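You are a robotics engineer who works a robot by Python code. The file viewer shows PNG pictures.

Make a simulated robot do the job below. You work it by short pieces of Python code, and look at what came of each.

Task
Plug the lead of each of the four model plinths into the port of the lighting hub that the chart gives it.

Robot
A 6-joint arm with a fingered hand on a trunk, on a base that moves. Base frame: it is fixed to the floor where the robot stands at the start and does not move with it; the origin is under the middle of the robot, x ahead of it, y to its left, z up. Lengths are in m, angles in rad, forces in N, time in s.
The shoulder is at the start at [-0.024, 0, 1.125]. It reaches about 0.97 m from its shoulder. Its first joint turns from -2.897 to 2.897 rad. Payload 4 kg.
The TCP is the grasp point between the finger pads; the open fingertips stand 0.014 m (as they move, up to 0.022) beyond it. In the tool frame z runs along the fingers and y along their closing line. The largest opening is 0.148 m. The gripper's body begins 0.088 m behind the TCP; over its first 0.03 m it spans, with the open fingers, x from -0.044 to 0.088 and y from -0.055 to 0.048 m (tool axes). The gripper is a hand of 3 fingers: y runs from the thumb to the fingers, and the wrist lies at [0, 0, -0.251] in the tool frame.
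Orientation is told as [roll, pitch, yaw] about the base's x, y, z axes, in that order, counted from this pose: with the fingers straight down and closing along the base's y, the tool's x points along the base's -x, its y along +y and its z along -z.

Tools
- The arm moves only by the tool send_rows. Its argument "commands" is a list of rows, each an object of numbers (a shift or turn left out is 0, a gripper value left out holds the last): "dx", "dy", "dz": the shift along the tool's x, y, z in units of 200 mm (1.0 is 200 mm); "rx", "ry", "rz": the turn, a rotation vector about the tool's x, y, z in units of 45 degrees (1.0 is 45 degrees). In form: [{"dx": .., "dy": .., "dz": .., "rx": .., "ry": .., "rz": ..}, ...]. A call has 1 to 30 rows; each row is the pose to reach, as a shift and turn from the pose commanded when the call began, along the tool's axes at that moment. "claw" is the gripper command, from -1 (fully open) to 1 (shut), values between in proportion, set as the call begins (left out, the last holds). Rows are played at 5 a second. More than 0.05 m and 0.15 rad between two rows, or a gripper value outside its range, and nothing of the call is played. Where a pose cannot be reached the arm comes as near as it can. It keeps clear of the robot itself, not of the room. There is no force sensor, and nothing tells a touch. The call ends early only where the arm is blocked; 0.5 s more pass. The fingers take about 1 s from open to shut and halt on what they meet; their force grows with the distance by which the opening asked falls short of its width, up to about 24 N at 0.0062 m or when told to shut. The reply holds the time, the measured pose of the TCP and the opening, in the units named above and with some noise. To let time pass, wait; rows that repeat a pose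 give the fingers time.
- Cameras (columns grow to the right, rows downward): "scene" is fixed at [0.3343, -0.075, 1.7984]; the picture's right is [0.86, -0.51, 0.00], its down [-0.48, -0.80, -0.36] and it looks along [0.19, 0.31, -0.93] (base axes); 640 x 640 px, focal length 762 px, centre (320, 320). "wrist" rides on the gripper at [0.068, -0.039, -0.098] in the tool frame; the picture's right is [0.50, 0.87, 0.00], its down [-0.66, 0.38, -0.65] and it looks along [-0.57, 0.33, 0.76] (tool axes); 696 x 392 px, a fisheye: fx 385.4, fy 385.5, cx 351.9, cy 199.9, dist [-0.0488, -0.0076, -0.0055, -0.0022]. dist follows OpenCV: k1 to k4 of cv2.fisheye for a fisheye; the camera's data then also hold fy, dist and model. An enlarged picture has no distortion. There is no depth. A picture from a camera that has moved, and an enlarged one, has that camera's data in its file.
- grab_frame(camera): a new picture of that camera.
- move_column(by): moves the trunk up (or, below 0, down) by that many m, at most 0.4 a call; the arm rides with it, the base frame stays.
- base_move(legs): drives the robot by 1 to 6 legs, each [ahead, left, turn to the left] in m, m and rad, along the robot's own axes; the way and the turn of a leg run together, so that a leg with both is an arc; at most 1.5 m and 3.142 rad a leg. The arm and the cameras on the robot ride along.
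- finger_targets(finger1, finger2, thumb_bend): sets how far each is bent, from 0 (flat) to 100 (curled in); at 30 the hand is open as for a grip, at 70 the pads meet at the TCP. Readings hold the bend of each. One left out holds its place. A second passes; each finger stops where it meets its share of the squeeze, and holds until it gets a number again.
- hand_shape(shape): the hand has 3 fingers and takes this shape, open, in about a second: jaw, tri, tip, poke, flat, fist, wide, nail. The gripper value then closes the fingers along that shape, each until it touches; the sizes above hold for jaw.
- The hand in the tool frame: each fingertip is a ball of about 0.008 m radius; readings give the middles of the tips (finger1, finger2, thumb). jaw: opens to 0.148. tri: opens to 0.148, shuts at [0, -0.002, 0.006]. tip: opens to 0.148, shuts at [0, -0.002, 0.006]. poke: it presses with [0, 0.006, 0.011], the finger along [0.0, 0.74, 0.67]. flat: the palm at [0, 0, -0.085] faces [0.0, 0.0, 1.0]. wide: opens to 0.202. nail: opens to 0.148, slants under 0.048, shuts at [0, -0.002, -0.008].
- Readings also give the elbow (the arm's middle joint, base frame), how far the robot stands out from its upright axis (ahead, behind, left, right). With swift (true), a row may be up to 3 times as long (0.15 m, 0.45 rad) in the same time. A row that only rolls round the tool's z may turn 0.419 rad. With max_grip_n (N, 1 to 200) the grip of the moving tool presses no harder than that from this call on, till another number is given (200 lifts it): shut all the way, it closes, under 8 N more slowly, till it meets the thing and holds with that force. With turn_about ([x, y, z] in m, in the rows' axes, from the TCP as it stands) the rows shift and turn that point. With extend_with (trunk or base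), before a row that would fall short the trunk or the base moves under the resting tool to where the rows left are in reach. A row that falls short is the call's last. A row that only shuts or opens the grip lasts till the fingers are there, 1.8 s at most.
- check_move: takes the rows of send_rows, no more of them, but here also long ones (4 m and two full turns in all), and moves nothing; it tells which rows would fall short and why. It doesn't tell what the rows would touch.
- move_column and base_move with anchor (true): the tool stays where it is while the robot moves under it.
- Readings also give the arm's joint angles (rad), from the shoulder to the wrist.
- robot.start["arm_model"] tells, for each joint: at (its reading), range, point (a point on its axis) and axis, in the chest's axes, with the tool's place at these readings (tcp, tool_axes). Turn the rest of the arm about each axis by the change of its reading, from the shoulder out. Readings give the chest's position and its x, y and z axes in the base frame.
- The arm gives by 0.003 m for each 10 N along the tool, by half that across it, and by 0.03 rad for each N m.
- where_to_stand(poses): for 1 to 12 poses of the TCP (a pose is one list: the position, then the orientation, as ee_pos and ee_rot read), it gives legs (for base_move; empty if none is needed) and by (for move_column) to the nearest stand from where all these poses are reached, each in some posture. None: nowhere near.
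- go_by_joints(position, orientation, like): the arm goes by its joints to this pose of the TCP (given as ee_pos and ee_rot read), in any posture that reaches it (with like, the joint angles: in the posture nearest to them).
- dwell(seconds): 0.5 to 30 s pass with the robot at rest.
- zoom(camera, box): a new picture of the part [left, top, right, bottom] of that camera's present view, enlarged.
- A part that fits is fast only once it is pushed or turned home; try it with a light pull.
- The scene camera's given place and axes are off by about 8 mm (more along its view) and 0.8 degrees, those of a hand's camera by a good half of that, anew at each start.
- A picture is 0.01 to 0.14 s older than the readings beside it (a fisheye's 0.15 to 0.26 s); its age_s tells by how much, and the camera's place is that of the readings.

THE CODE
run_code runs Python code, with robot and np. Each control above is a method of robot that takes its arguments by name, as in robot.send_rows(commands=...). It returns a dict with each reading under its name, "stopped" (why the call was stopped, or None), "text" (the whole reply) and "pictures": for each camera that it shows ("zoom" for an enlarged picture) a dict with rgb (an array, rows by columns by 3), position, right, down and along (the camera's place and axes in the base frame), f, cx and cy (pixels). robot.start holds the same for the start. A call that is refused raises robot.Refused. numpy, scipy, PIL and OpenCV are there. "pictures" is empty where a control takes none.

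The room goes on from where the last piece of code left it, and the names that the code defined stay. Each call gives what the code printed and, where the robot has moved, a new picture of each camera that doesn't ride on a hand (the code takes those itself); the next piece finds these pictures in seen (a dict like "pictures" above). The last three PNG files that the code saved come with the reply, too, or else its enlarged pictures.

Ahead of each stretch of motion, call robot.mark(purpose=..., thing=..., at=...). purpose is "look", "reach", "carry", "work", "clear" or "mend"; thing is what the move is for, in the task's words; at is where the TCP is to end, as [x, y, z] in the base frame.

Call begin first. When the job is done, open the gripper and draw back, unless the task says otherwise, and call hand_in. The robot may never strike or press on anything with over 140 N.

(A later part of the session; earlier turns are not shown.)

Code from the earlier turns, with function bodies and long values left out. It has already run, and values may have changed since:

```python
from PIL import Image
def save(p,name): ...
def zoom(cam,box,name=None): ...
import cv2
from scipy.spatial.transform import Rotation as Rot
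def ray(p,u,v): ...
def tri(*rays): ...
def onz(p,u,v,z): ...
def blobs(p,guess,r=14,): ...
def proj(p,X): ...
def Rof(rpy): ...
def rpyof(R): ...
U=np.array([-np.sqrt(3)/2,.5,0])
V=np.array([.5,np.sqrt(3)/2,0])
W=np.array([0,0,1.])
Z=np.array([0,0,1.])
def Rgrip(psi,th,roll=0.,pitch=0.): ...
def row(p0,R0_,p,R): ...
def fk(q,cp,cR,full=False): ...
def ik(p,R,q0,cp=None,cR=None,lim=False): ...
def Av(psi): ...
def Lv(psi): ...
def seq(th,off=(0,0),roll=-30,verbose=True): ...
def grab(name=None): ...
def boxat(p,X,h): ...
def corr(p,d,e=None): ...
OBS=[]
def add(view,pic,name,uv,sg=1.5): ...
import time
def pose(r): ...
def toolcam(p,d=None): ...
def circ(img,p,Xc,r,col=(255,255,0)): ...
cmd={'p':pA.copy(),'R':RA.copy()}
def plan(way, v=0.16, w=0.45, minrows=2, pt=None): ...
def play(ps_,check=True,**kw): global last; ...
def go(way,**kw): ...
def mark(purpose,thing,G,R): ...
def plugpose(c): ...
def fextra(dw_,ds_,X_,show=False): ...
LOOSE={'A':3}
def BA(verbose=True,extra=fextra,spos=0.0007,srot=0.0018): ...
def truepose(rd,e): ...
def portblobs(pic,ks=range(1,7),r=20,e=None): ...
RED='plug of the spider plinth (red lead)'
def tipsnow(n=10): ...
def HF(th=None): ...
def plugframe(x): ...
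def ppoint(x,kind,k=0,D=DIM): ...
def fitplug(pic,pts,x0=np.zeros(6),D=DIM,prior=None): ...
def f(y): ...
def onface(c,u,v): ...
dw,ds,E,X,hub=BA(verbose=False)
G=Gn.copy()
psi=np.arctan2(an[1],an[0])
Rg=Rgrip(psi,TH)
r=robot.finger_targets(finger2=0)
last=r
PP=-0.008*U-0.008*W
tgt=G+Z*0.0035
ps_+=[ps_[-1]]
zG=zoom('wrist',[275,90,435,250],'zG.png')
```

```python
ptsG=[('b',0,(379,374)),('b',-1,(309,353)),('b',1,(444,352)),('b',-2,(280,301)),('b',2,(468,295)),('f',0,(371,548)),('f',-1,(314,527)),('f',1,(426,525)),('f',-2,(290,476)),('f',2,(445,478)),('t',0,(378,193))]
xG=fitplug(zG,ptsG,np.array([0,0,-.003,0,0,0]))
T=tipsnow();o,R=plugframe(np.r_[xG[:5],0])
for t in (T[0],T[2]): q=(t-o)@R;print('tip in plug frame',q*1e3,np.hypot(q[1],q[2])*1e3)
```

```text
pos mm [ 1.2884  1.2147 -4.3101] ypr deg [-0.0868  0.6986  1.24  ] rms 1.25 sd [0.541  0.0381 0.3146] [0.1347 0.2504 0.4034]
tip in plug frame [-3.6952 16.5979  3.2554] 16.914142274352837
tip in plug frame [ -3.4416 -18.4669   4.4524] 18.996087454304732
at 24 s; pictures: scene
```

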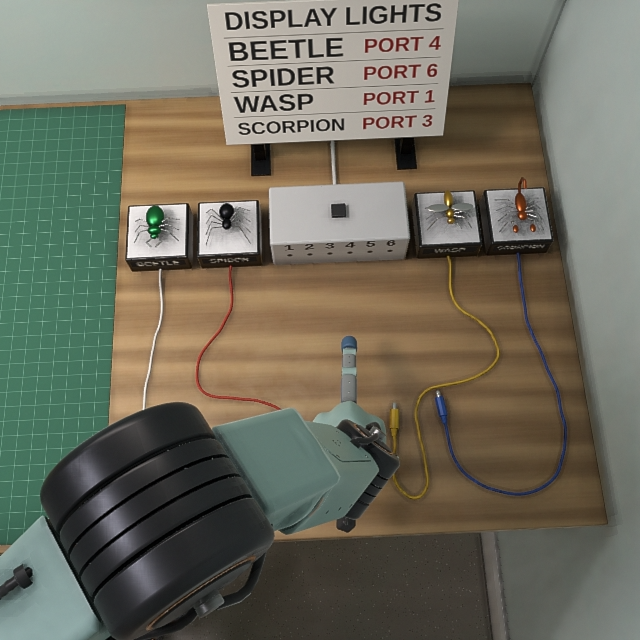

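```python
tgt=cmd['p']+cmd['R']@PP-Z*0.001+Lv(psi)*0.0008+Av(psi)*0.001
mark('mend',RED,tgt,cmd['R'])
play(plan([(tgt,cmd['R'])],minrows=1),max_grip_n=8)
r=robot.finger_targets(finger1=82,thumb_bend=82);last=r
p,R=pose(r);print(r['t'],(p-cmd['p'])*1e3,Rot.from_matrix(R@cmd['R'].T).as_rotvec()*1e3,r['fingertips'],r['bend'],r['width'])
time.sleep(1.5)
T=tipsnow();print(T@np.c_[U,V,W]*1e3)
wH=grab('wH.png');zH=zoom('wrist',[295,110,415,230],'zH.png');rdH=last
```

```text
rows 1 stopped None t 24.1 | meas-cmd mm [-0.2965  0.1607  1.3206] mrad [-0.0287  1.5339  3.512 ]
  pinch [0.4606 0.0959 0.8096] q [-0.058, 0.684, 0.0, 2.011, -1.843, -0.311, -0.103] tips [[0.0183, 0.0101, -0.0074], [-0.0963, 0.056, -0.0136], [-0.0006, -0.0194, -0.0096]] [68.0, 3.0, 52.0] chest [-0.0548, 0.0004, 1.1289]
25.0 [-0.6965  0.2607  1.6206] [-3.8836  3.02    3.5441] [[0.0145, 0.0086, -0.0069], [-0.0963, 0.056, -0.0136], [-0.0004, -0.0181, -0.008]] [70.0, 3.0, 55.0] 0.0162
[[ -8.5076  15.4915  -6.9108]
 [111.0769   0.6788 -12.8459]
 [ -9.0361 -15.3676  -7.8794]]
at 25 s; pictures: scene, wH.png, zH.png
```

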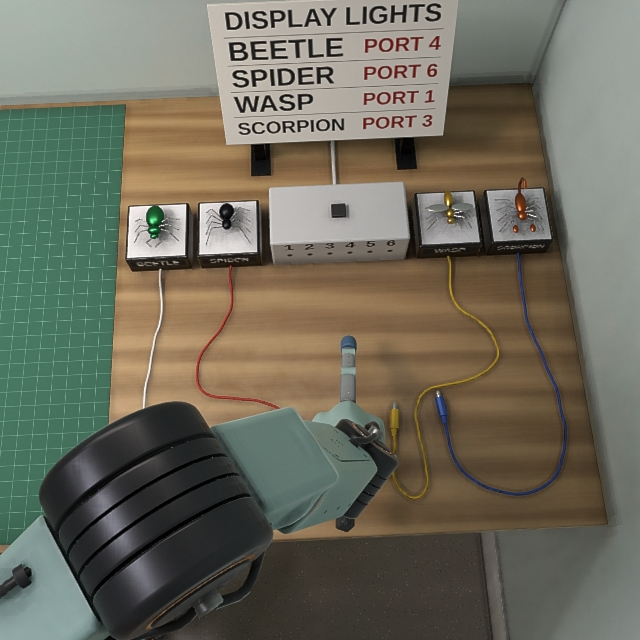

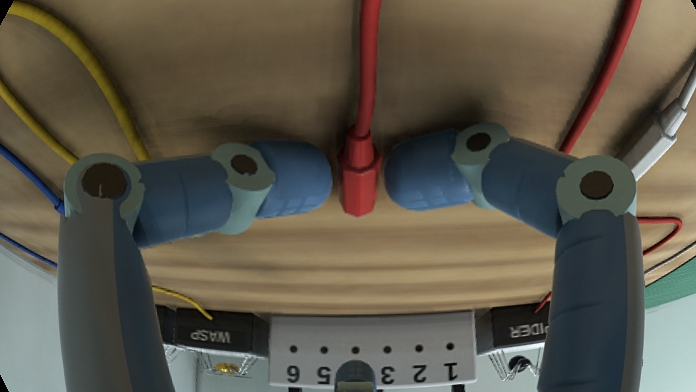

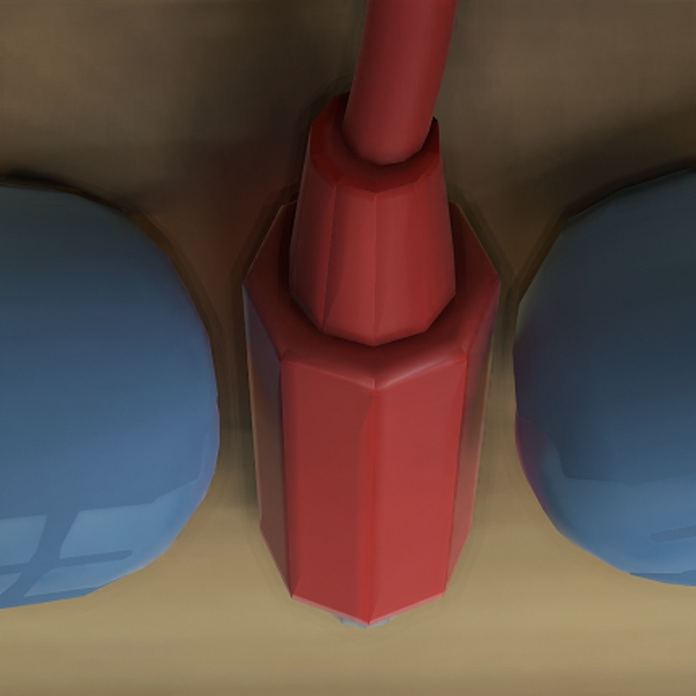

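```python
def show(r):
    p,R=pose(r);print('t',r['t'],'meas-cmd',(p-cmd['p'])*1e3,Rot.from_matrix(R@cmd['R'].T).as_rotvec()*1e3,'bend',r['bend'],'width',r['width']);print((np.array(r['fingertips'])@np.c_[U,V,W]*1e3)[[0,2]].round(1).tolist())
last=robot.dwell(seconds=1.0);show(last)
zH=zoom('wrist',[295,110,415,230],'zH.png');rdH=last
```

```text
t 26.0 meas-cmd [ 0.1035 -0.3393  2.4206] [-3.8836  3.02    3.5441] bend [70.0, 3.0, 55.0] width 0.0162
[[-8.3, 14.7, -6.9], [-8.7, -15.9, -8.0]]
at 26 s; pictures: scene, zH.png
```

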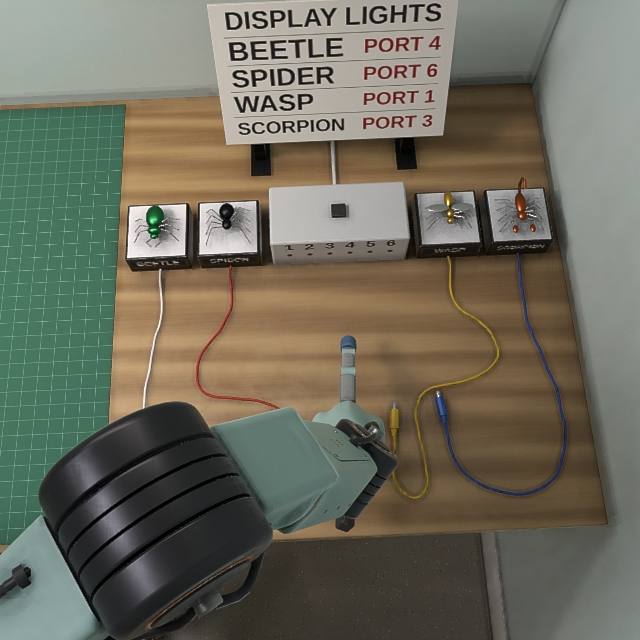

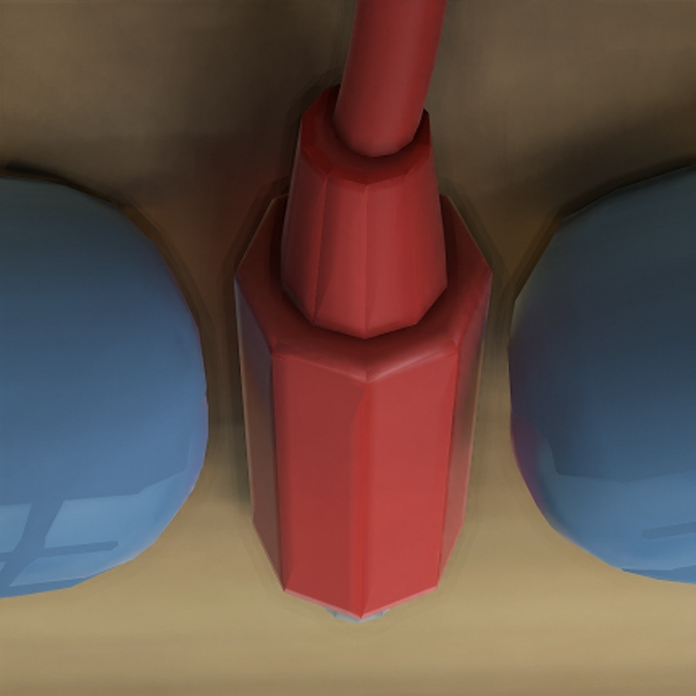

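```python
G0=cmd['p']+cmd['R']@PP
mark('mend',RED,G0+Z*0.004,cmd['R'])
ps_=[(cmd['p']+Z*0.0008*k,cmd['R'].copy()) for k in range(1,6)];ps_+=[ps_[-1]]*2
play(ps_);show(last);time.sleep(0.5)
zH=zoom('wrist',[295,110,415,230],'zH.png');rdH=last;wH=grab('wH.png')
```

```text
rows 7 stopped None t 27.6 | meas-cmd mm [-1.3965 -0.4393 -0.3794] mrad [-1.7413  2.9338  2.1886]
  pinch [0.4595 0.0953 0.812 ] q [-0.058, 0.675, 0.0, 2.012, -1.861, -0.314, -0.084] tips [[0.0155, 0.0096, -0.0059], [-0.0963, 0.056, -0.0136], [-0.0005, -0.0137, -0.0037]] [69.0, 3.0, 60.0] chest [-0.0547, 0.0005, 1.1288]
t 27.6 meas-cmd [-1.3965 -0.4393 -0.3794] [-1.7413  2.9338  2.1886] bend [69.0, 3.0, 60.0] width 0.0138
[[-8.6, 16.1, -5.9], [-6.4, -12.1, -3.7]]
at 28 s; pictures: scene, zH.png, wH.png
```

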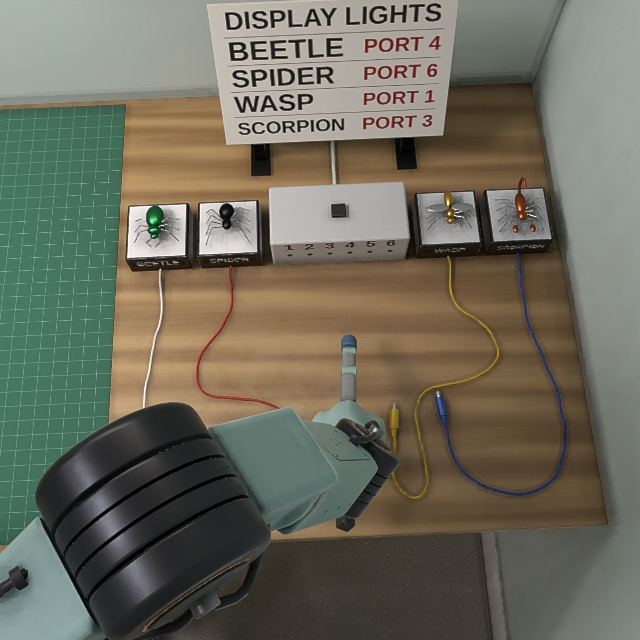

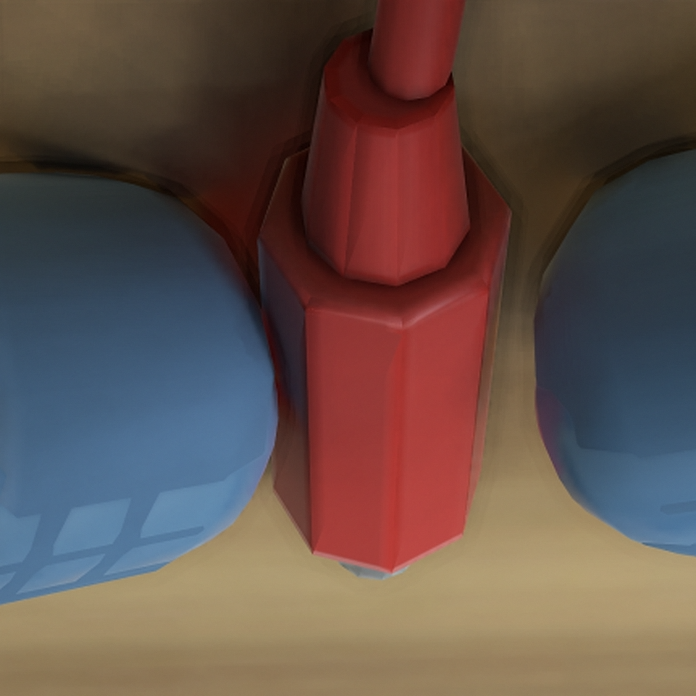

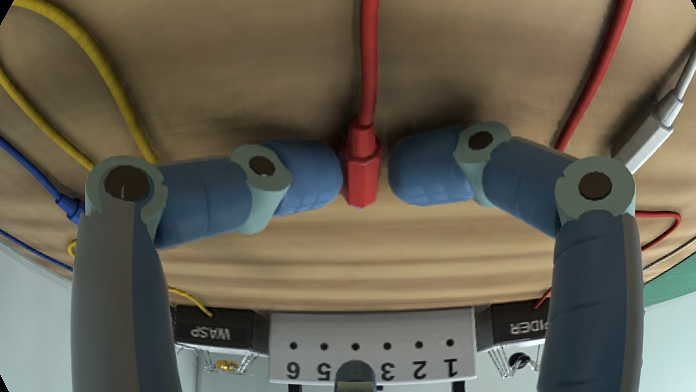

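```python
last=robot.finger_targets(finger1=82,thumb_bend=82);show(last);time.sleep(1.0)
T=tipsnow();print(T@np.c_[U,V,W]*1e3)
zH=zoom('wrist',[295,105,415,225],'zH.png');rdH=last;wH=grab('wH.png')
```

```text
t 28.7 meas-cmd [0.1035 0.1607 1.6206] [-2.1665  1.6243  1.8652] bend [69.0, 3.0, 63.0] width 0.0086
[[-7.4, 14.6, -2.1], [-4.9, -8.5, -3.0]]
[[ -7.7186  14.9263  -2.8172]
 [111.049    0.5406 -12.8571]
 [ -5.0361  -8.5551  -2.8119]]
at 29 s; pictures: scene, zH.png, wH.png
```

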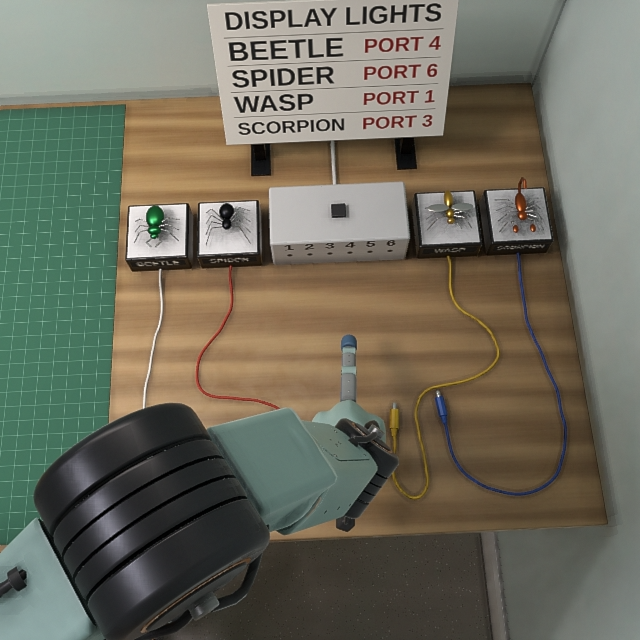

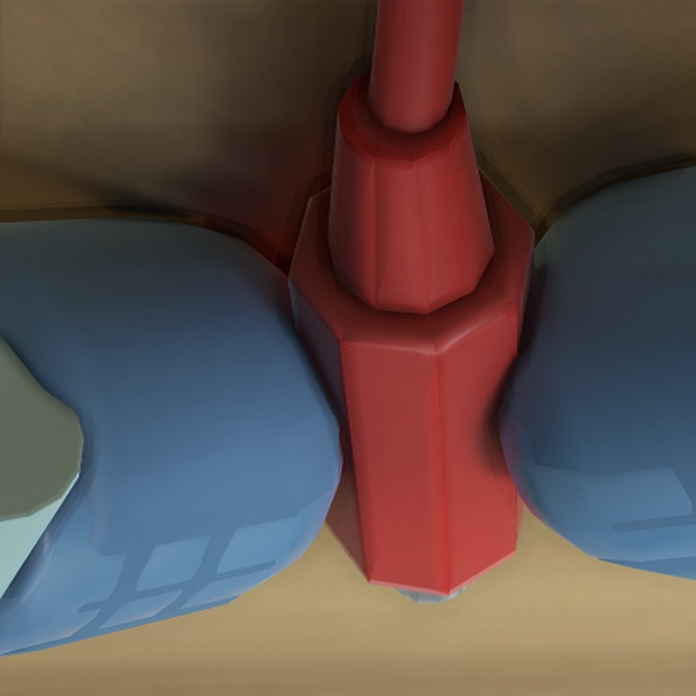

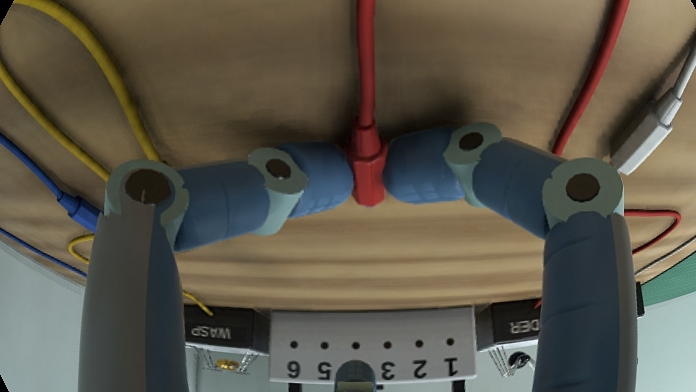

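```python
ptsH=[('b',0,(437,355)),('b',-1,(342,342)),('b',1,(517,315)),('b',-2,(290,277)),('b',2,(534,230)),('f',0,(449,594)),('f',-1,(372,582)),('f',1,(514,551)),('f',-2,(328,524)),('t',0,(402,110))]
xH=fitplug(zH,ptsH,np.array([0,0.003,-.008,0,0,0.1]))
o,R=plugframe(np.r_[xH[:5],0])
for t in (T[0],T[2]): q=(t-o)@R;print('tip in plug frame',q*1e3,np.hypot(q[1],q[2])*1e3)
G0=cmd['p']+cmd['R']@PP
mark('carry',RED,G0+Z*0.016,cmd['R'])
ps_=plan([(G0+Z*0.016,cmd['R'])],v=0.035);ps_+=[ps_[-1]]*2
play(ps_);show(last);time.sleep(0.5)
wI=grab('wI.png');zI=zoom('wrist',[295,95,425,225],'zI.png');rdI=last
```

```text
pos mm [ 1.9234  3.1894 -7.5113] ypr deg [ 3.949   0.7789 10.2015] rms 1.67 sd [0.4308 0.0356 0.261 ] [0.1118 0.2168 0.3407]
tip in plug frame [ 1.1248 11.6898  2.7963] 12.0196114272901
tip in plug frame [  2.0044 -11.9072   3.7844] 12.494121099943749
rows 6 stopped None t 30.0 | meas-cmd mm [-1.8965  0.5607 -0.4794] mrad [1.2557 1.037  2.8366]
  pinch [0.459  0.0963 0.8278] q [-0.058, 0.637, 0.0, 2.021, -1.946, -0.325, 0.005] tips [[0.0143, 0.0084, -0.0029], [-0.0963, 0.056, -0.0136], [0.0, -0.0097, 0.0008]] [69.0, 3.0, 65.0] chest [-0.0545, 0.0006, 1.1288]
t 30.0 meas-cmd [-1.8965  0.5607 -0.4794] [1.2557 1.037  2.8366] bend [69.0, 3.0, 65.0] width 0.0087
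[[-8.2, 14.4, -2.9], [-4.9, -8.4, 0.8]]
at 30 s; pictures: scene, wI.png, zI.png
```

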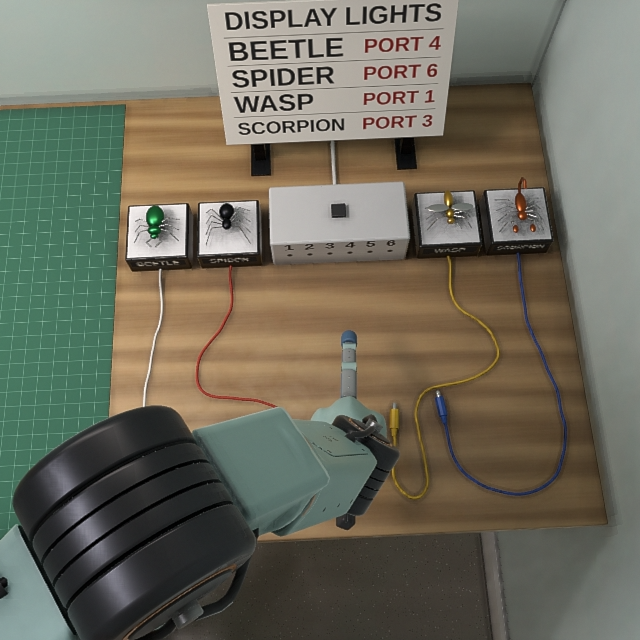

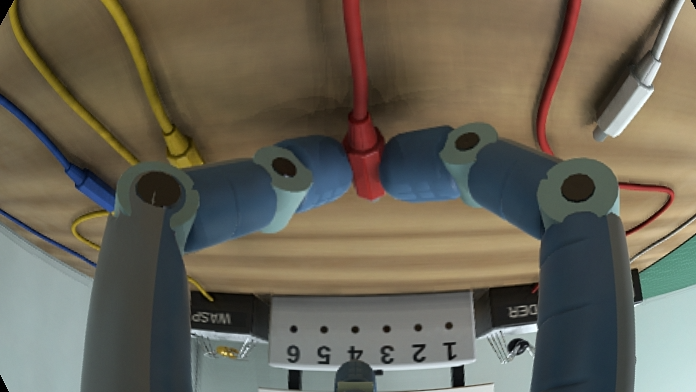

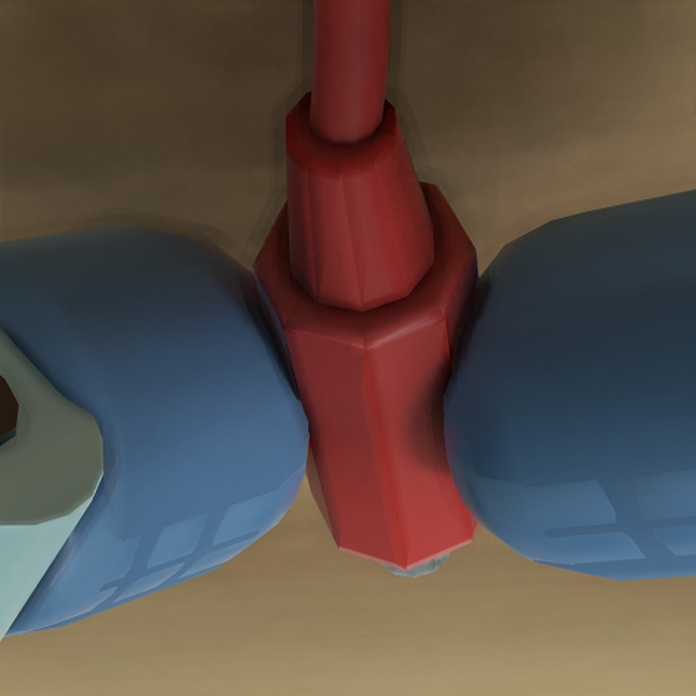

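```python
ptsI=[('b',0,(365,350)),('b',-1,(287,333)),('b',1,(447,322)),('b',-2,(255,267)),('b',2,(478,255)),('f',0,(408,568)),('f',-1,(340,547)),('f',1,(473,540)),('t',0,(344,130))]
T=tipsnow()
xI=fitplug(zI,ptsI,xH)
def rel(x,T):
    o,R=plugframe(np.r_[x[:5],0])
    for t in (T[0],T[2]): q=(t-o)@R;print('tip in plug frame',(q*1e3).round(1),round(np.hypot(q[1],q[2])*1e3,1))
    a,b=[((t-o)@R)[1:] for t in (T[0],T[2])];d=(a-b)/np.linalg.norm(a-b);print('axis below pinch line mm',round(float(d[0]*a[1]-d[1]*a[0])*1e3,2))
rel(xI,T)
```

```text
pos mm [  2.9385   3.0705 -10.3513] ypr deg [ 7.3746  0.2651 -0.8653] rms 1.46 sd [0.5133 0.0442 0.3193] [0.1456 0.2748 0.4292]
tip in plug frame [ 0.2 11.   5.5] 12.3
tip in plug frame [  1.3 -11.9   3.9] 12.5
axis below pinch line mm 4.72
at 30 s; pictures: scene
```

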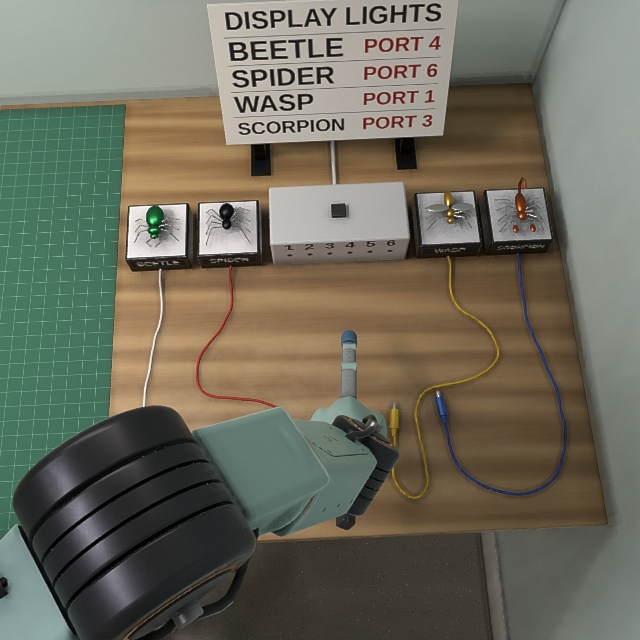

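```python
last=robot.dwell(seconds=1.0);show(last);time.sleep(0.3)
zI2=zoom('wrist',[295,95,425,225],'zI2.png')
```

```text
t 31.0 meas-cmd [-1.7965  0.5607 -0.5794] [1.2557 1.037  2.8366] bend [69.0, 3.0, 65.0] width 0.0087
[[-8.2, 14.4, -2.9], [-4.8, -8.7, 1.2]]
at 31 s; pictures: scene, zI2.png
```

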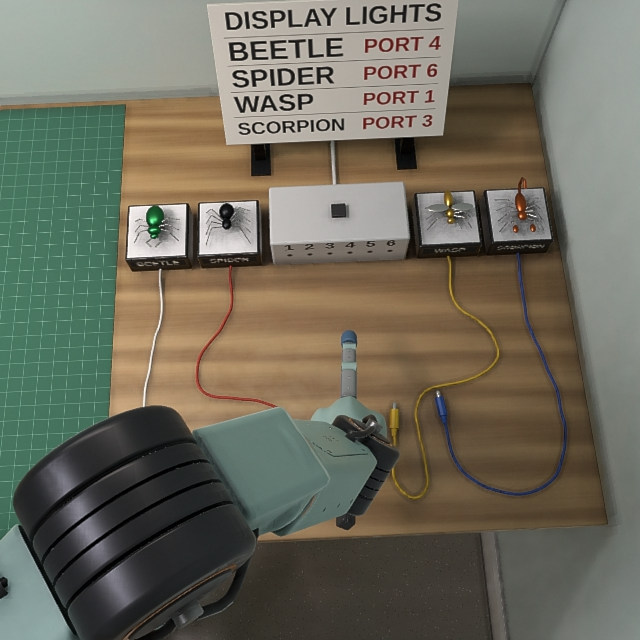

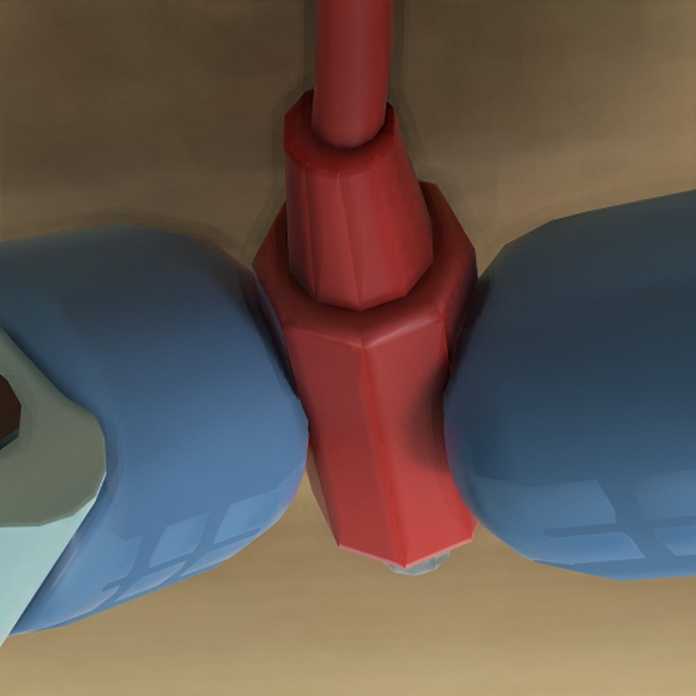

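```python
def handR_for(x,psi_h,roll=0.,pitch=0.):
    # tool orientation that points the held plug (pose x in hand frame) along azimuth psi_h
    Rp=HF()@Rot.from_euler('ZY',[x[3],-x[4]]).as_matrix()
    Wd=Rot.from_euler('ZYX',[psi_h,-pitch,roll]).as_matrix()
    return Wd@Rp.T
xP=xI.copy();oP,_=plugframe(xP);AH=Av(hub[3]);LH=Lv(hub[3])
Rin=handR_for(xP,hub[3])
port=X['p6'].copy();pre=port-AH*0.038
o0=cmd['p']+cmd['R']@oP
robot.mark(purpose='carry',thing=RED,at=[float(v) for v in pre-Rin@oP])
Rm=Rot.from_rotvec(Rot.from_matrix(Rin@cmd['R'].T).as_rotvec()*0.2).as_matrix()@cmd['R']
ps_=plan([(o0+Z*0.022+(pre-o0)*0.14,Rm),(pre-AH*0.03+Z*0.006,Rin),(pre,Rin)],v=0.11,pt=oP);ps_+=[ps_[-1]]*2
play(ps_);show(last);time.sleep(0.3)
wJ=grab('wJ.png');zJ=zoom('wrist',[295,110,435,250],'zJ.png');zJ1=zoom('wrist',[300,60,620,380],'zJ1.png');rdJ=last
```

```text
rows 17 stopped None t 34.6 | meas-cmd mm [ 1.0267  1.0987 -0.0655] mrad [ 1.9989 -0.4426 -0.6897]
  pinch [0.6299 0.2478 0.8437] q [-0.288, 0.946, 0.0, 1.216, -2.779, -0.581, 1.138] tips [[0.0143, 0.0084, -0.0029], [-0.0963, 0.056, -0.0136], [-0.0002, -0.0099, 0.0012]] [69.0, 3.0, 65.0] chest [-0.0545, 0.0007, 1.1288]
t 34.6 meas-cmd [ 1.0267  1.0987 -0.0655] [ 1.9989 -0.4426 -0.6897] bend [69.0, 3.0, 65.0] width 0.0087
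[[-8.2, 14.4, -2.9], [-4.8, -8.7, 1.2]]
at 35 s; pictures: scene, wJ.png, zJ.png, zJ1.png
```

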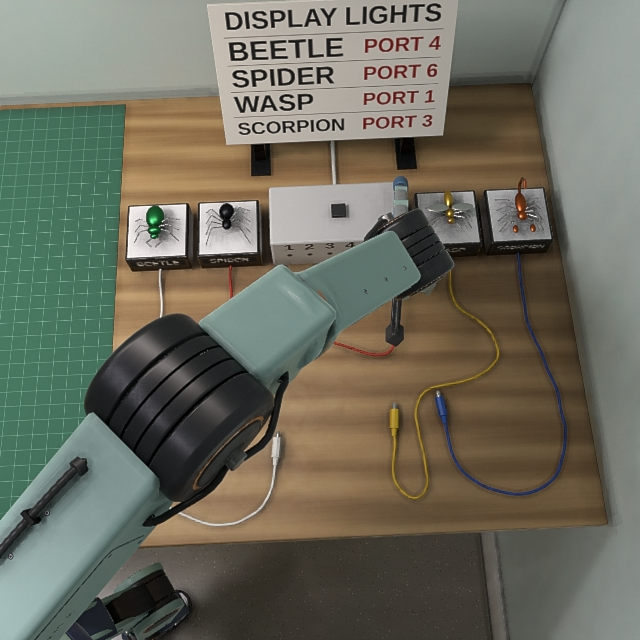

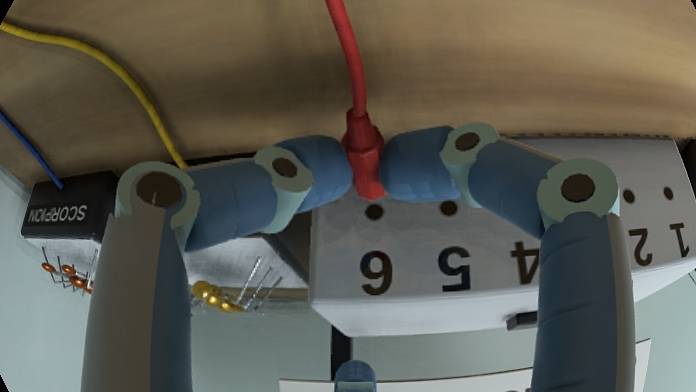

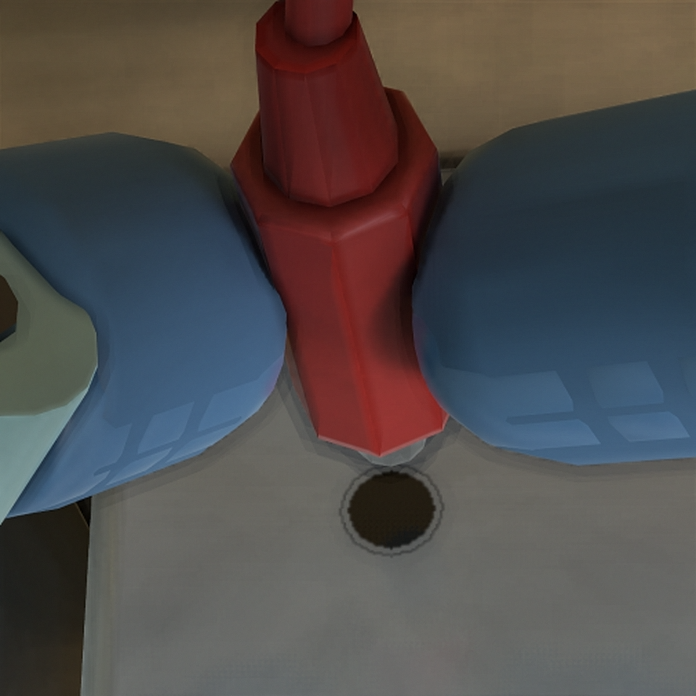

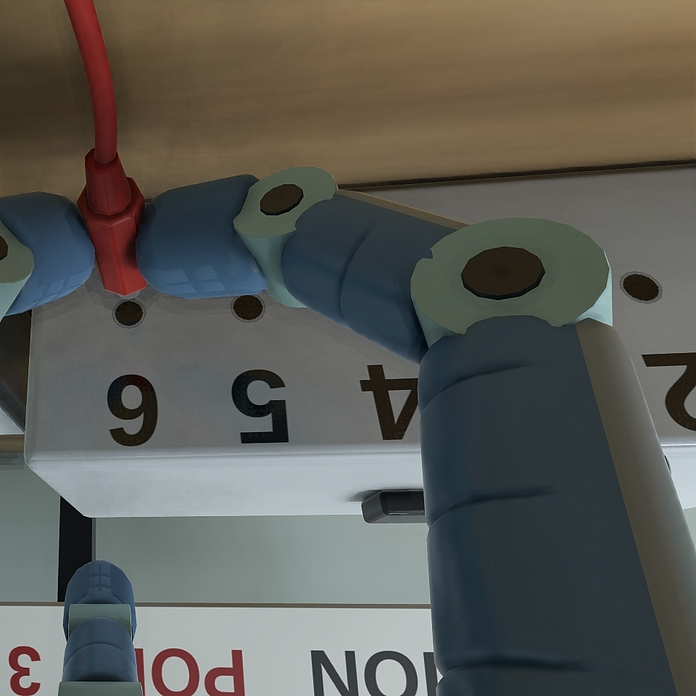

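```python
def holecenter(pic,uv,rpx):
    # ellipse fit to the dark hole's edge by radial search
    from scipy.ndimage import map_coordinates,gaussian_filter
    g=gaussian_filter(pic['rgb'].astype(float).mean(2),0.8);c=np.array(uv,float)
    for it in range(3):
        pts=[];ins=np.median(g[int(c[1]-rpx*.3):int(c[1]+rpx*.3)+1,int(c[0]-rpx*.3):int(c[0]+rpx*.3)+1])
        for a in np.linspace(0,2*np.pi,72,endpoint=False):
            rr=np.arange(0.3*rpx,1.7*rpx,0.25);pr=map_coordinates(g,[c[1]-.5+rr*np.sin(a),c[0]-.5+rr*np.cos(a)],order=1)
            hi=np.percentile(pr,85);i=np.argmax(pr>ins+0.45*(hi-ins));pts.append(c+rr[i]*np.array([np.cos(a),np.sin(a)]))
        pts=np.array(pts,np.float32)
        for j in range(3):
            (cx,cy),(a_,b_),an=cv2.fitEllipse(pts);t=np.radians(an);q=(pts-[cx,cy])@np.array([[np.cos(t),-np.sin(t)],[np.sin(t),np.cos(t)]])
            e=np.abs(np.hypot(q[:,0]/a_*2,q[:,1]/b_*2)-1);keep=e<max(0.04,np.percentile(e,80));pts=pts[keep]
        c=np.array([cx,cy])
    return c,(a_,b_)
def see_ports(view,full,ks,guess=None):
    out=[]
    for i,k in enumerate(ks):
        cf=corr(full,dw);uv=proj(cf,X['p%d'%k]) if guess is None else np.array(guess[i],float)
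        h=58;u=min(max(uv[0],h),696-h);v=min(max(uv[1],h),392-h)
        z=zoom('wrist',[int(u-h),int(v-h),int(u+h),int(v+h)])
        o,d=ray(full,*uv);g=proj(z,o+d);D=(X['p%d'%k]-z['position'])@z['along']
        c,ax=holecenter(z,g,z['f']*0.0032/D);print(k,g.round(1),c.round(1),np.round(np.array(ax)*D/z['f']*1e3,2))
        add(view,z,'p%d'%k,c,0.8)
see_ports('J',wJ,[6,5,2,1],[(374,212),(449,208),(630,197),(669,193)])
LOOSE['J']=1.5
dw,ds,E,X,hub=BA(verbose=False);print(dw,hub,E['J']*1e3)
for o_ in OBS:
    if o_[0]=='J': print(o_[2],proj(corr(o_[1],dw,E['J']),X[o_[2]])-o_[3])
ptsJ=[('b',0,(332,241)),('b',-1,(259,223)),('b',1,(411,217)),('b',-2,(231,162)),('b',2,(441,156)),('f',0,(381,455)),('f',-1,(319,437)),('f',1,(443,428)),('t',0,(310,34))]
xJ=fitplug(zJ,ptsJ,xI)
def align(view,rd,x,k):
    p,R=truepose(rd,E[view]);o,Rp=plugframe(x);A=Av(hub[3]);L=Lv(hub[3]);Mx=np.c_[A,L,Z]
    tip=p+R@(o+Rp[:,0]*0.0257);ax=(R@Rp[:,0])@Mx
    e=(tip-X['p%d'%k])@Mx;print('pin tip rel port (in,left,up) mm',e*1e3,'axis yaw,pitch deg',np.degrees([np.arctan2(ax[1],ax[0]),np.arcsin(ax[2])]))
    return e,ax
e,ax=align('J',rdJ,xJ,6)
```

```text
6 [342.7 344.9] [347.7 346.9] [6.38 7.1 ]
5 [326.3 344.9] [326.9 346.6] [6.28 7.36]
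2 [269.8 350.2] [263.9 349.2] [5.82 8.72]
1 [451.3 352. ] [446.7 354.2] [5.63 9.27]
[-0.0018 -0.0007  0.008  -0.0037 -0.0042 -0.0029] [0.5212 0.3492 0.834  1.0846 0.0281] [ 0.3273  0.8612 -0.4897 -0.6898 -1.1993 -0.4537]
p6 [0.0009 0.0511]
p5 [0.0537 0.001 ]
p2 [ 0.0251 -0.1417]
p1 [-0.1165  0.0369]
pos mm [  2.3197   3.1064 -10.1821] ypr deg [ 8.5976  1.6634 -2.5778] rms 1.8 sd [0.5351 0.0465 0.3337] [0.1561 0.3009 0.461 ]
pin tip rel port (in,left,up) mm [-9.5595  0.1765 -0.2357] axis yaw,pitch deg [1.1786 1.5076]
at 35 s; pictures: 226_zoom.png, 227_zoom.png, 228_zoom.png
```

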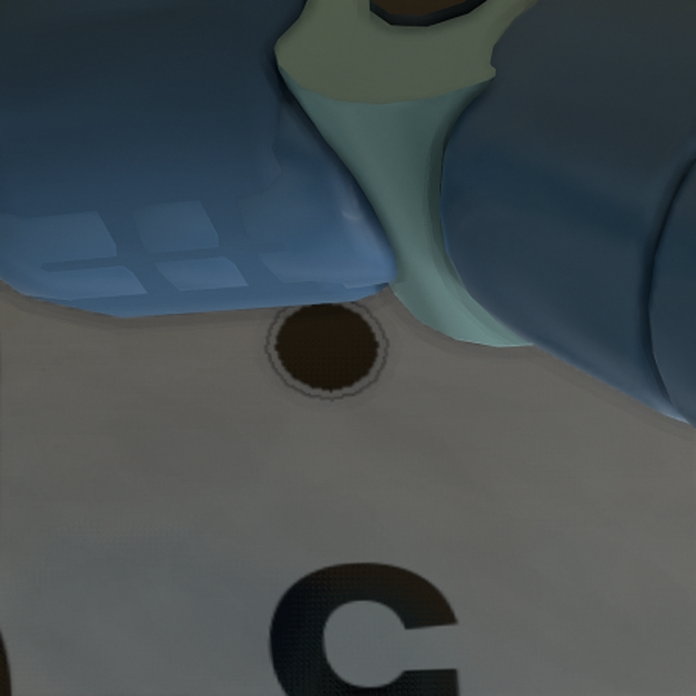

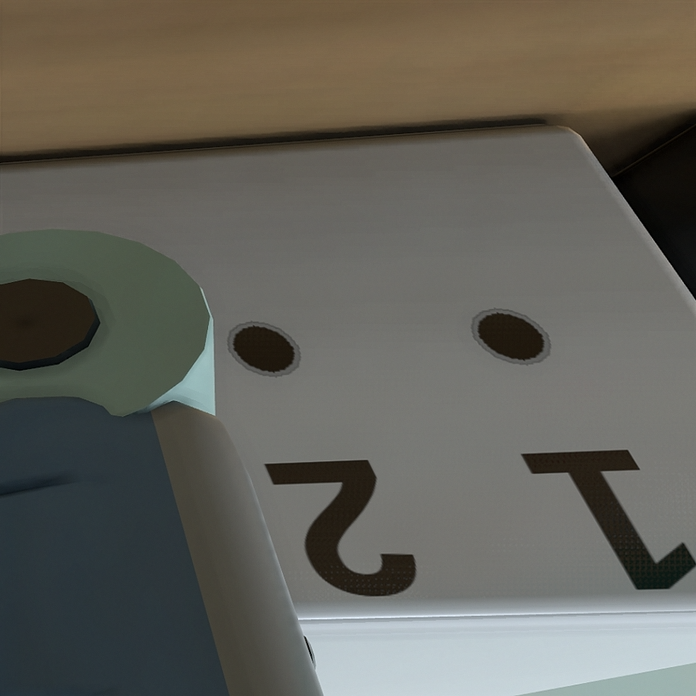

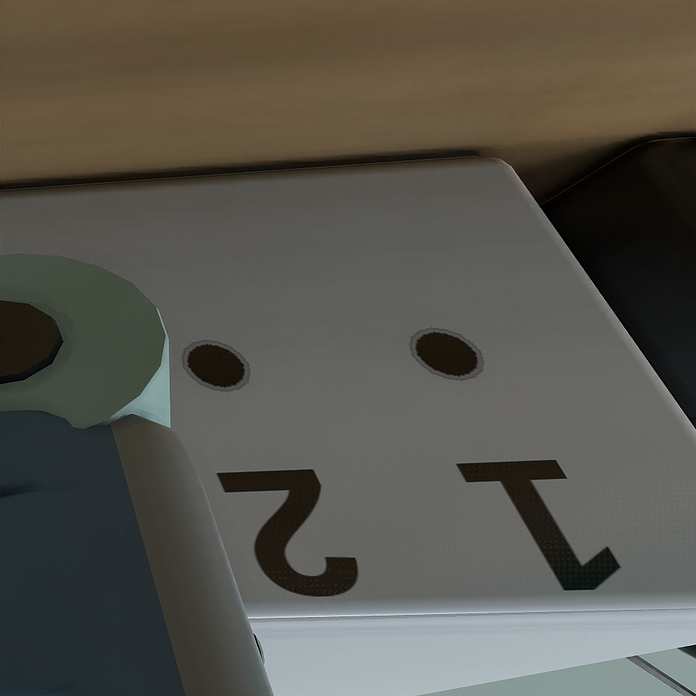

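```python
AH=Av(hub[3]);LH=Lv(hub[3])
def corrected(x,e,ax):
    o,Rp=plugframe(x);tipT=o+Rp[:,0]*0.0257
    a=np.c_[AH,LH,Z]@ax;Rc_=Rot.from_rotvec(np.cross(a,AH)).as_matrix()
    tip=cmd['p']+cmd['R']@tipT
    return tipT,tip-e[1]*LH-e[2]*Z,Rc_@cmd['R']
tipT,tip0,Rn=corrected(xJ,e,ax)
end=tip0+AH*(-e[0]+0.009+0.001)
robot.mark(purpose='work',thing=RED+' into port 6',at=[float(v) for v in end-Rn@tipT])
ps_=plan([(tip0+AH*(-e[0]-0.003),Rn),(end,Rn)],v=0.018,pt=tipT);ps_+=[ps_[-1]]*2
play(ps_);show(last);time.sleep(0.3)
wK=grab('wK.png');zK=zoom('wrist',[295,100,435,240],'zK.png');rdK=last
```

```text
rows 10 stopped None t 36.7 | meas-cmd mm [-1.0647 -0.3268  0.0251] mrad [ 5.336   0.5968 -0.5531]
  pinch [0.6367 0.264  0.8448] q [-0.318, 0.983, 0.0, 1.127, -2.862, -0.632, 1.267] tips [[0.0129, 0.0074, -0.0024], [-0.0963, 0.056, -0.0136], [0.0007, -0.0091, -0.0001]] [70.0, 3.0, 65.0] chest [-0.0545, 0.0006, 1.1288]
t 36.7 meas-cmd [-1.0647 -0.3268  0.0251] [ 5.336   0.5968 -0.5531] bend [70.0, 3.0, 65.0] width 0.0057
[[-7.5, 12.9, -2.4], [-5.2, -7.5, -0.1]]
at 37 s; pictures: scene, wK.png, zK.png
```

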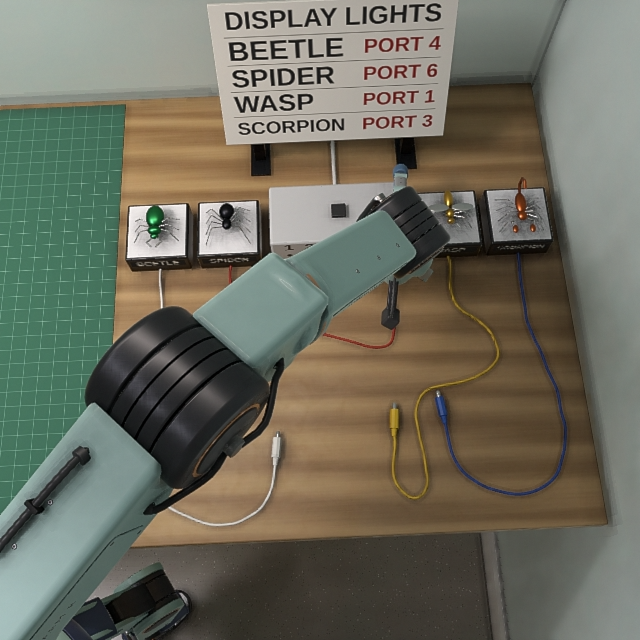

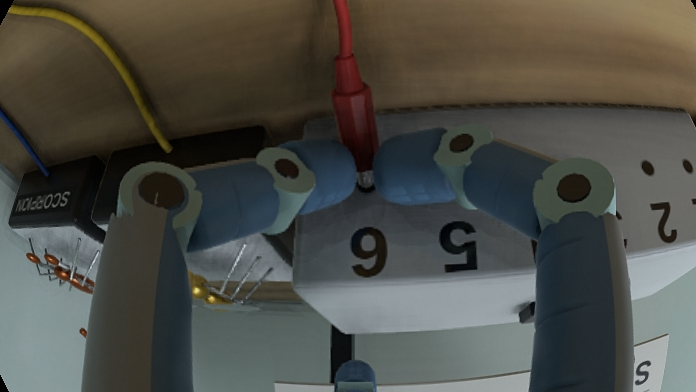

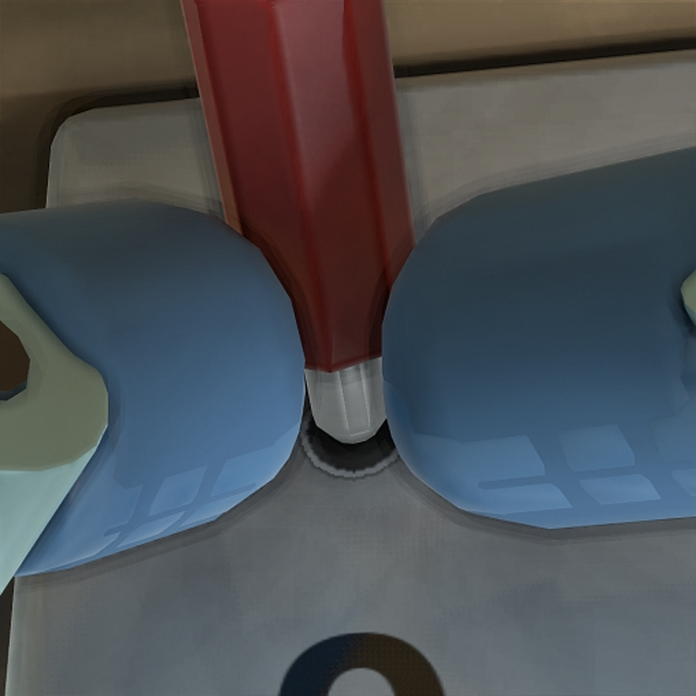

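```python
time.sleep(1.0)
wK=grab('wK.png');zK=zoom('wrist',[270,40,440,210],'zK.png');zK2=zoom('wrist',[308,110,424,226],'zK2.png')
T=tipsnow();print(T@np.c_[U,V,W]*1e3)
```

```text
[[ -7.8087  12.5861  -2.8567]
 [111.1274   0.5034 -12.8703]
 [ -4.5744  -7.7618   0.1332]]
at 37 s; pictures: scene, wK.png, zK.png, zK2.png
```

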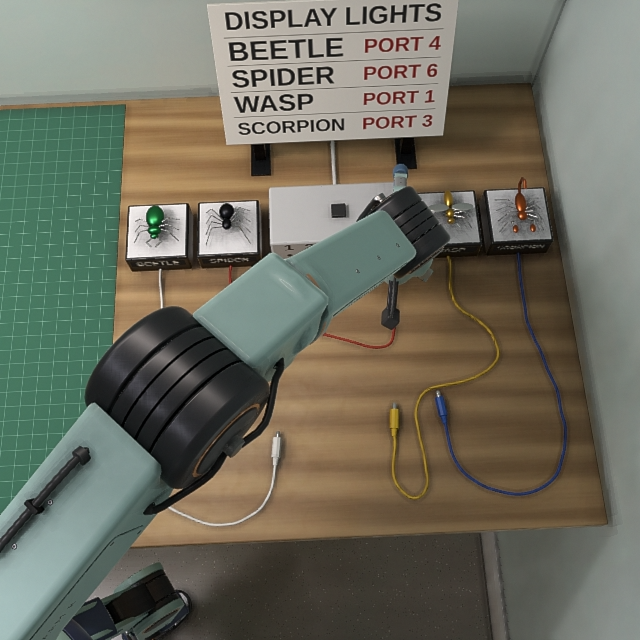

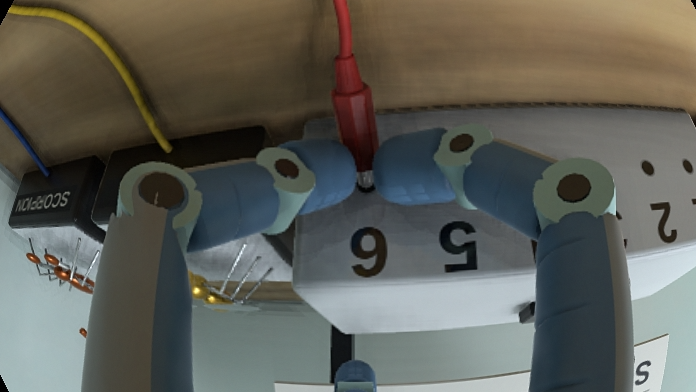

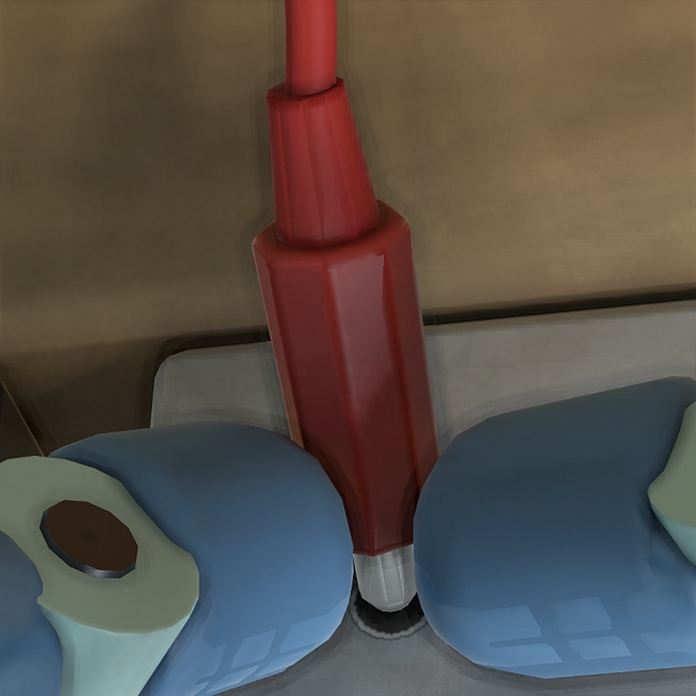

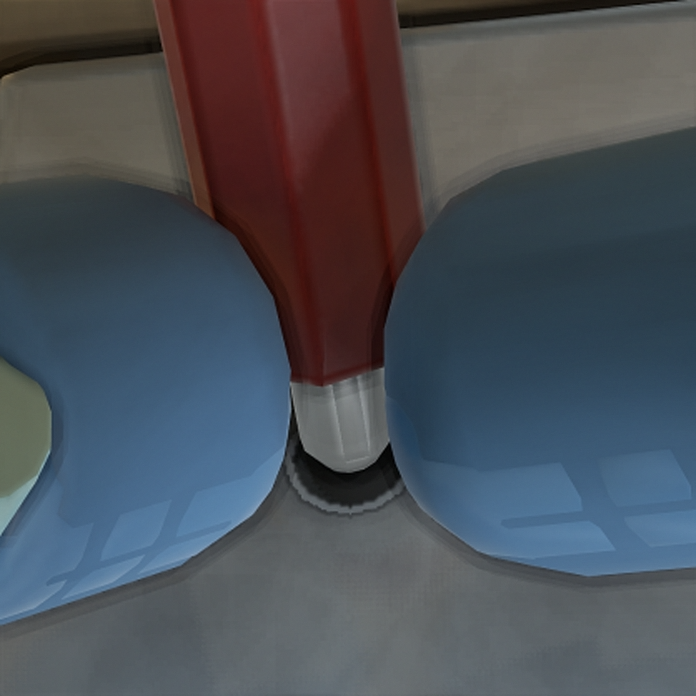

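```python
see_ports('K',wK,[2,1],[(648,168),(688,166)])
add('K',zK2,'p6',(348,460),3.0)
LOOSE['K']=1.5
dw,ds,E,X,hub=BA(verbose=False);print(dw,hub,E['K']*1e3)
ptsK=[('b',0,(329,268)),('b',-1,(269,264)),('b',1,(384,251)),('b',-2,(252,244)),('b',2,(411,228)),('f',0,(372,556)),('t',0,(305,88)),('p',0,(387,582))]
xK=fitplug(zK,ptsK,xJ+np.array([-.01,0,-.01,0,.5,0]))
rel(xK,T);e,ax=align('K',rdK,xK,6)
p,R=truepose(rdK,E['K']);Mx=np.c_[AH,LH,Z]
for t in (T[0],T[2]): print('ball rel port',(p+R@t-X['p6'])@Mx*1e3)
def drawplug(pic,x,name=None,img=None,cam=None):
    img=pic['rgb'].copy() if img is None else img;tc=toolcam(pic) if cam is None else cam
    def ln(a,b,c=(0,255,0)): cv2.line(img,tuple(int(v) for v in np.round((proj(tc,a)-.5)*16)),tuple(int(v) for v in np.round((proj(tc,b)-.5)*16)),c,1,cv2.LINE_AA,4)
    for k in range(-2,3):
        ln(ppoint(x,'f',k),ppoint(x,'b',k))
        if k<2: ln(ppoint(x,'f',k),ppoint(x,'f',k+1));ln(ppoint(x,'b',k),ppoint(x,'b',k+1))
    circ(img,tc,ppoint(x,'p'),0.00275,(0,255,255));circ(img,tc,ppoint(x,'t'),0.0028,(0,255,255))
    if name: Image.fromarray(img).save(name)
    return img
drawplug(zK,xK,'ov.png');
```

```text
2 [308.2 371.6] [307.1 373. ] [5.54 9.05]
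1 [572.1 359.3] [570.  361.8] [5.34 9.62]
[-0.0017 -0.0008  0.008  -0.0045 -0.0049 -0.0024] [0.5214 0.3487 0.8344 1.0837 0.028 ] [-0.2309  0.8718 -0.8431 -0.4608 -0.1728  0.1346]
pos mm [ -4.1045  -0.3413 -20.4836] ypr deg [ 9.3428 24.6505  0.6933] rms 1.53 sd [0.4408 0.0562 0.358 ] [0.2116 0.5365 0.7576]
tip in plug frame [14.1 11.7 10.9] 16.0
tip in plug frame [14.1 -9.   9.2] 12.9
axis below pinch line mm 9.9
pin tip rel port (in,left,up) mm [-1.2258 -0.1019 -0.7172] axis yaw,pitch deg [ 0.7508 23.1162]
ball rel port [-16.3772  11.4219   4.7935]
ball rel port [-15.374   -9.3075   3.1426]
at 37 s; pictures: ov.png
```

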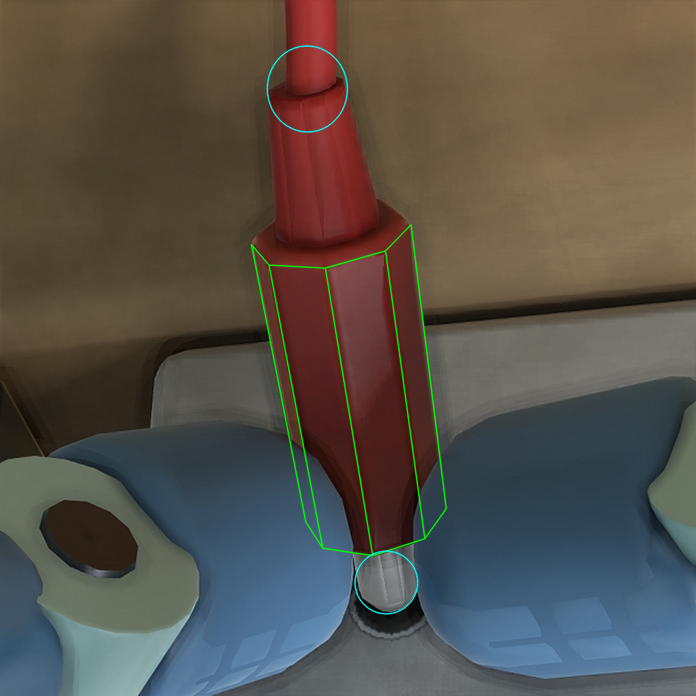

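```python
robot.mark(purpose='mend',thing=RED,at=[float(v) for v in cmd['p']])
last=robot.finger_targets(finger1=82,thumb_bend=82);show(last);time.sleep(1.0)
T=tipsnow();print(T@np.c_[U,V,W]*1e3)
zK3=zoom('wrist',[270,40,440,210],'zK3.png')
```

```text
t 37.6 meas-cmd [-0.8647 -0.7268  2.1251] [ 3.5685 -0.1175 -1.158 ] bend [71.0, 3.0, 77.0] width 0.0001
[[-5.4, 10.8, -2.3], [-1.9, -3.7, 2.4]]
[[ -4.8654   9.7806  -0.9059]
 [111.1274   0.5034 -12.8703]
 [ -2.0838  -3.4228   2.098 ]]
at 38 s; pictures: scene, zK3.png
```

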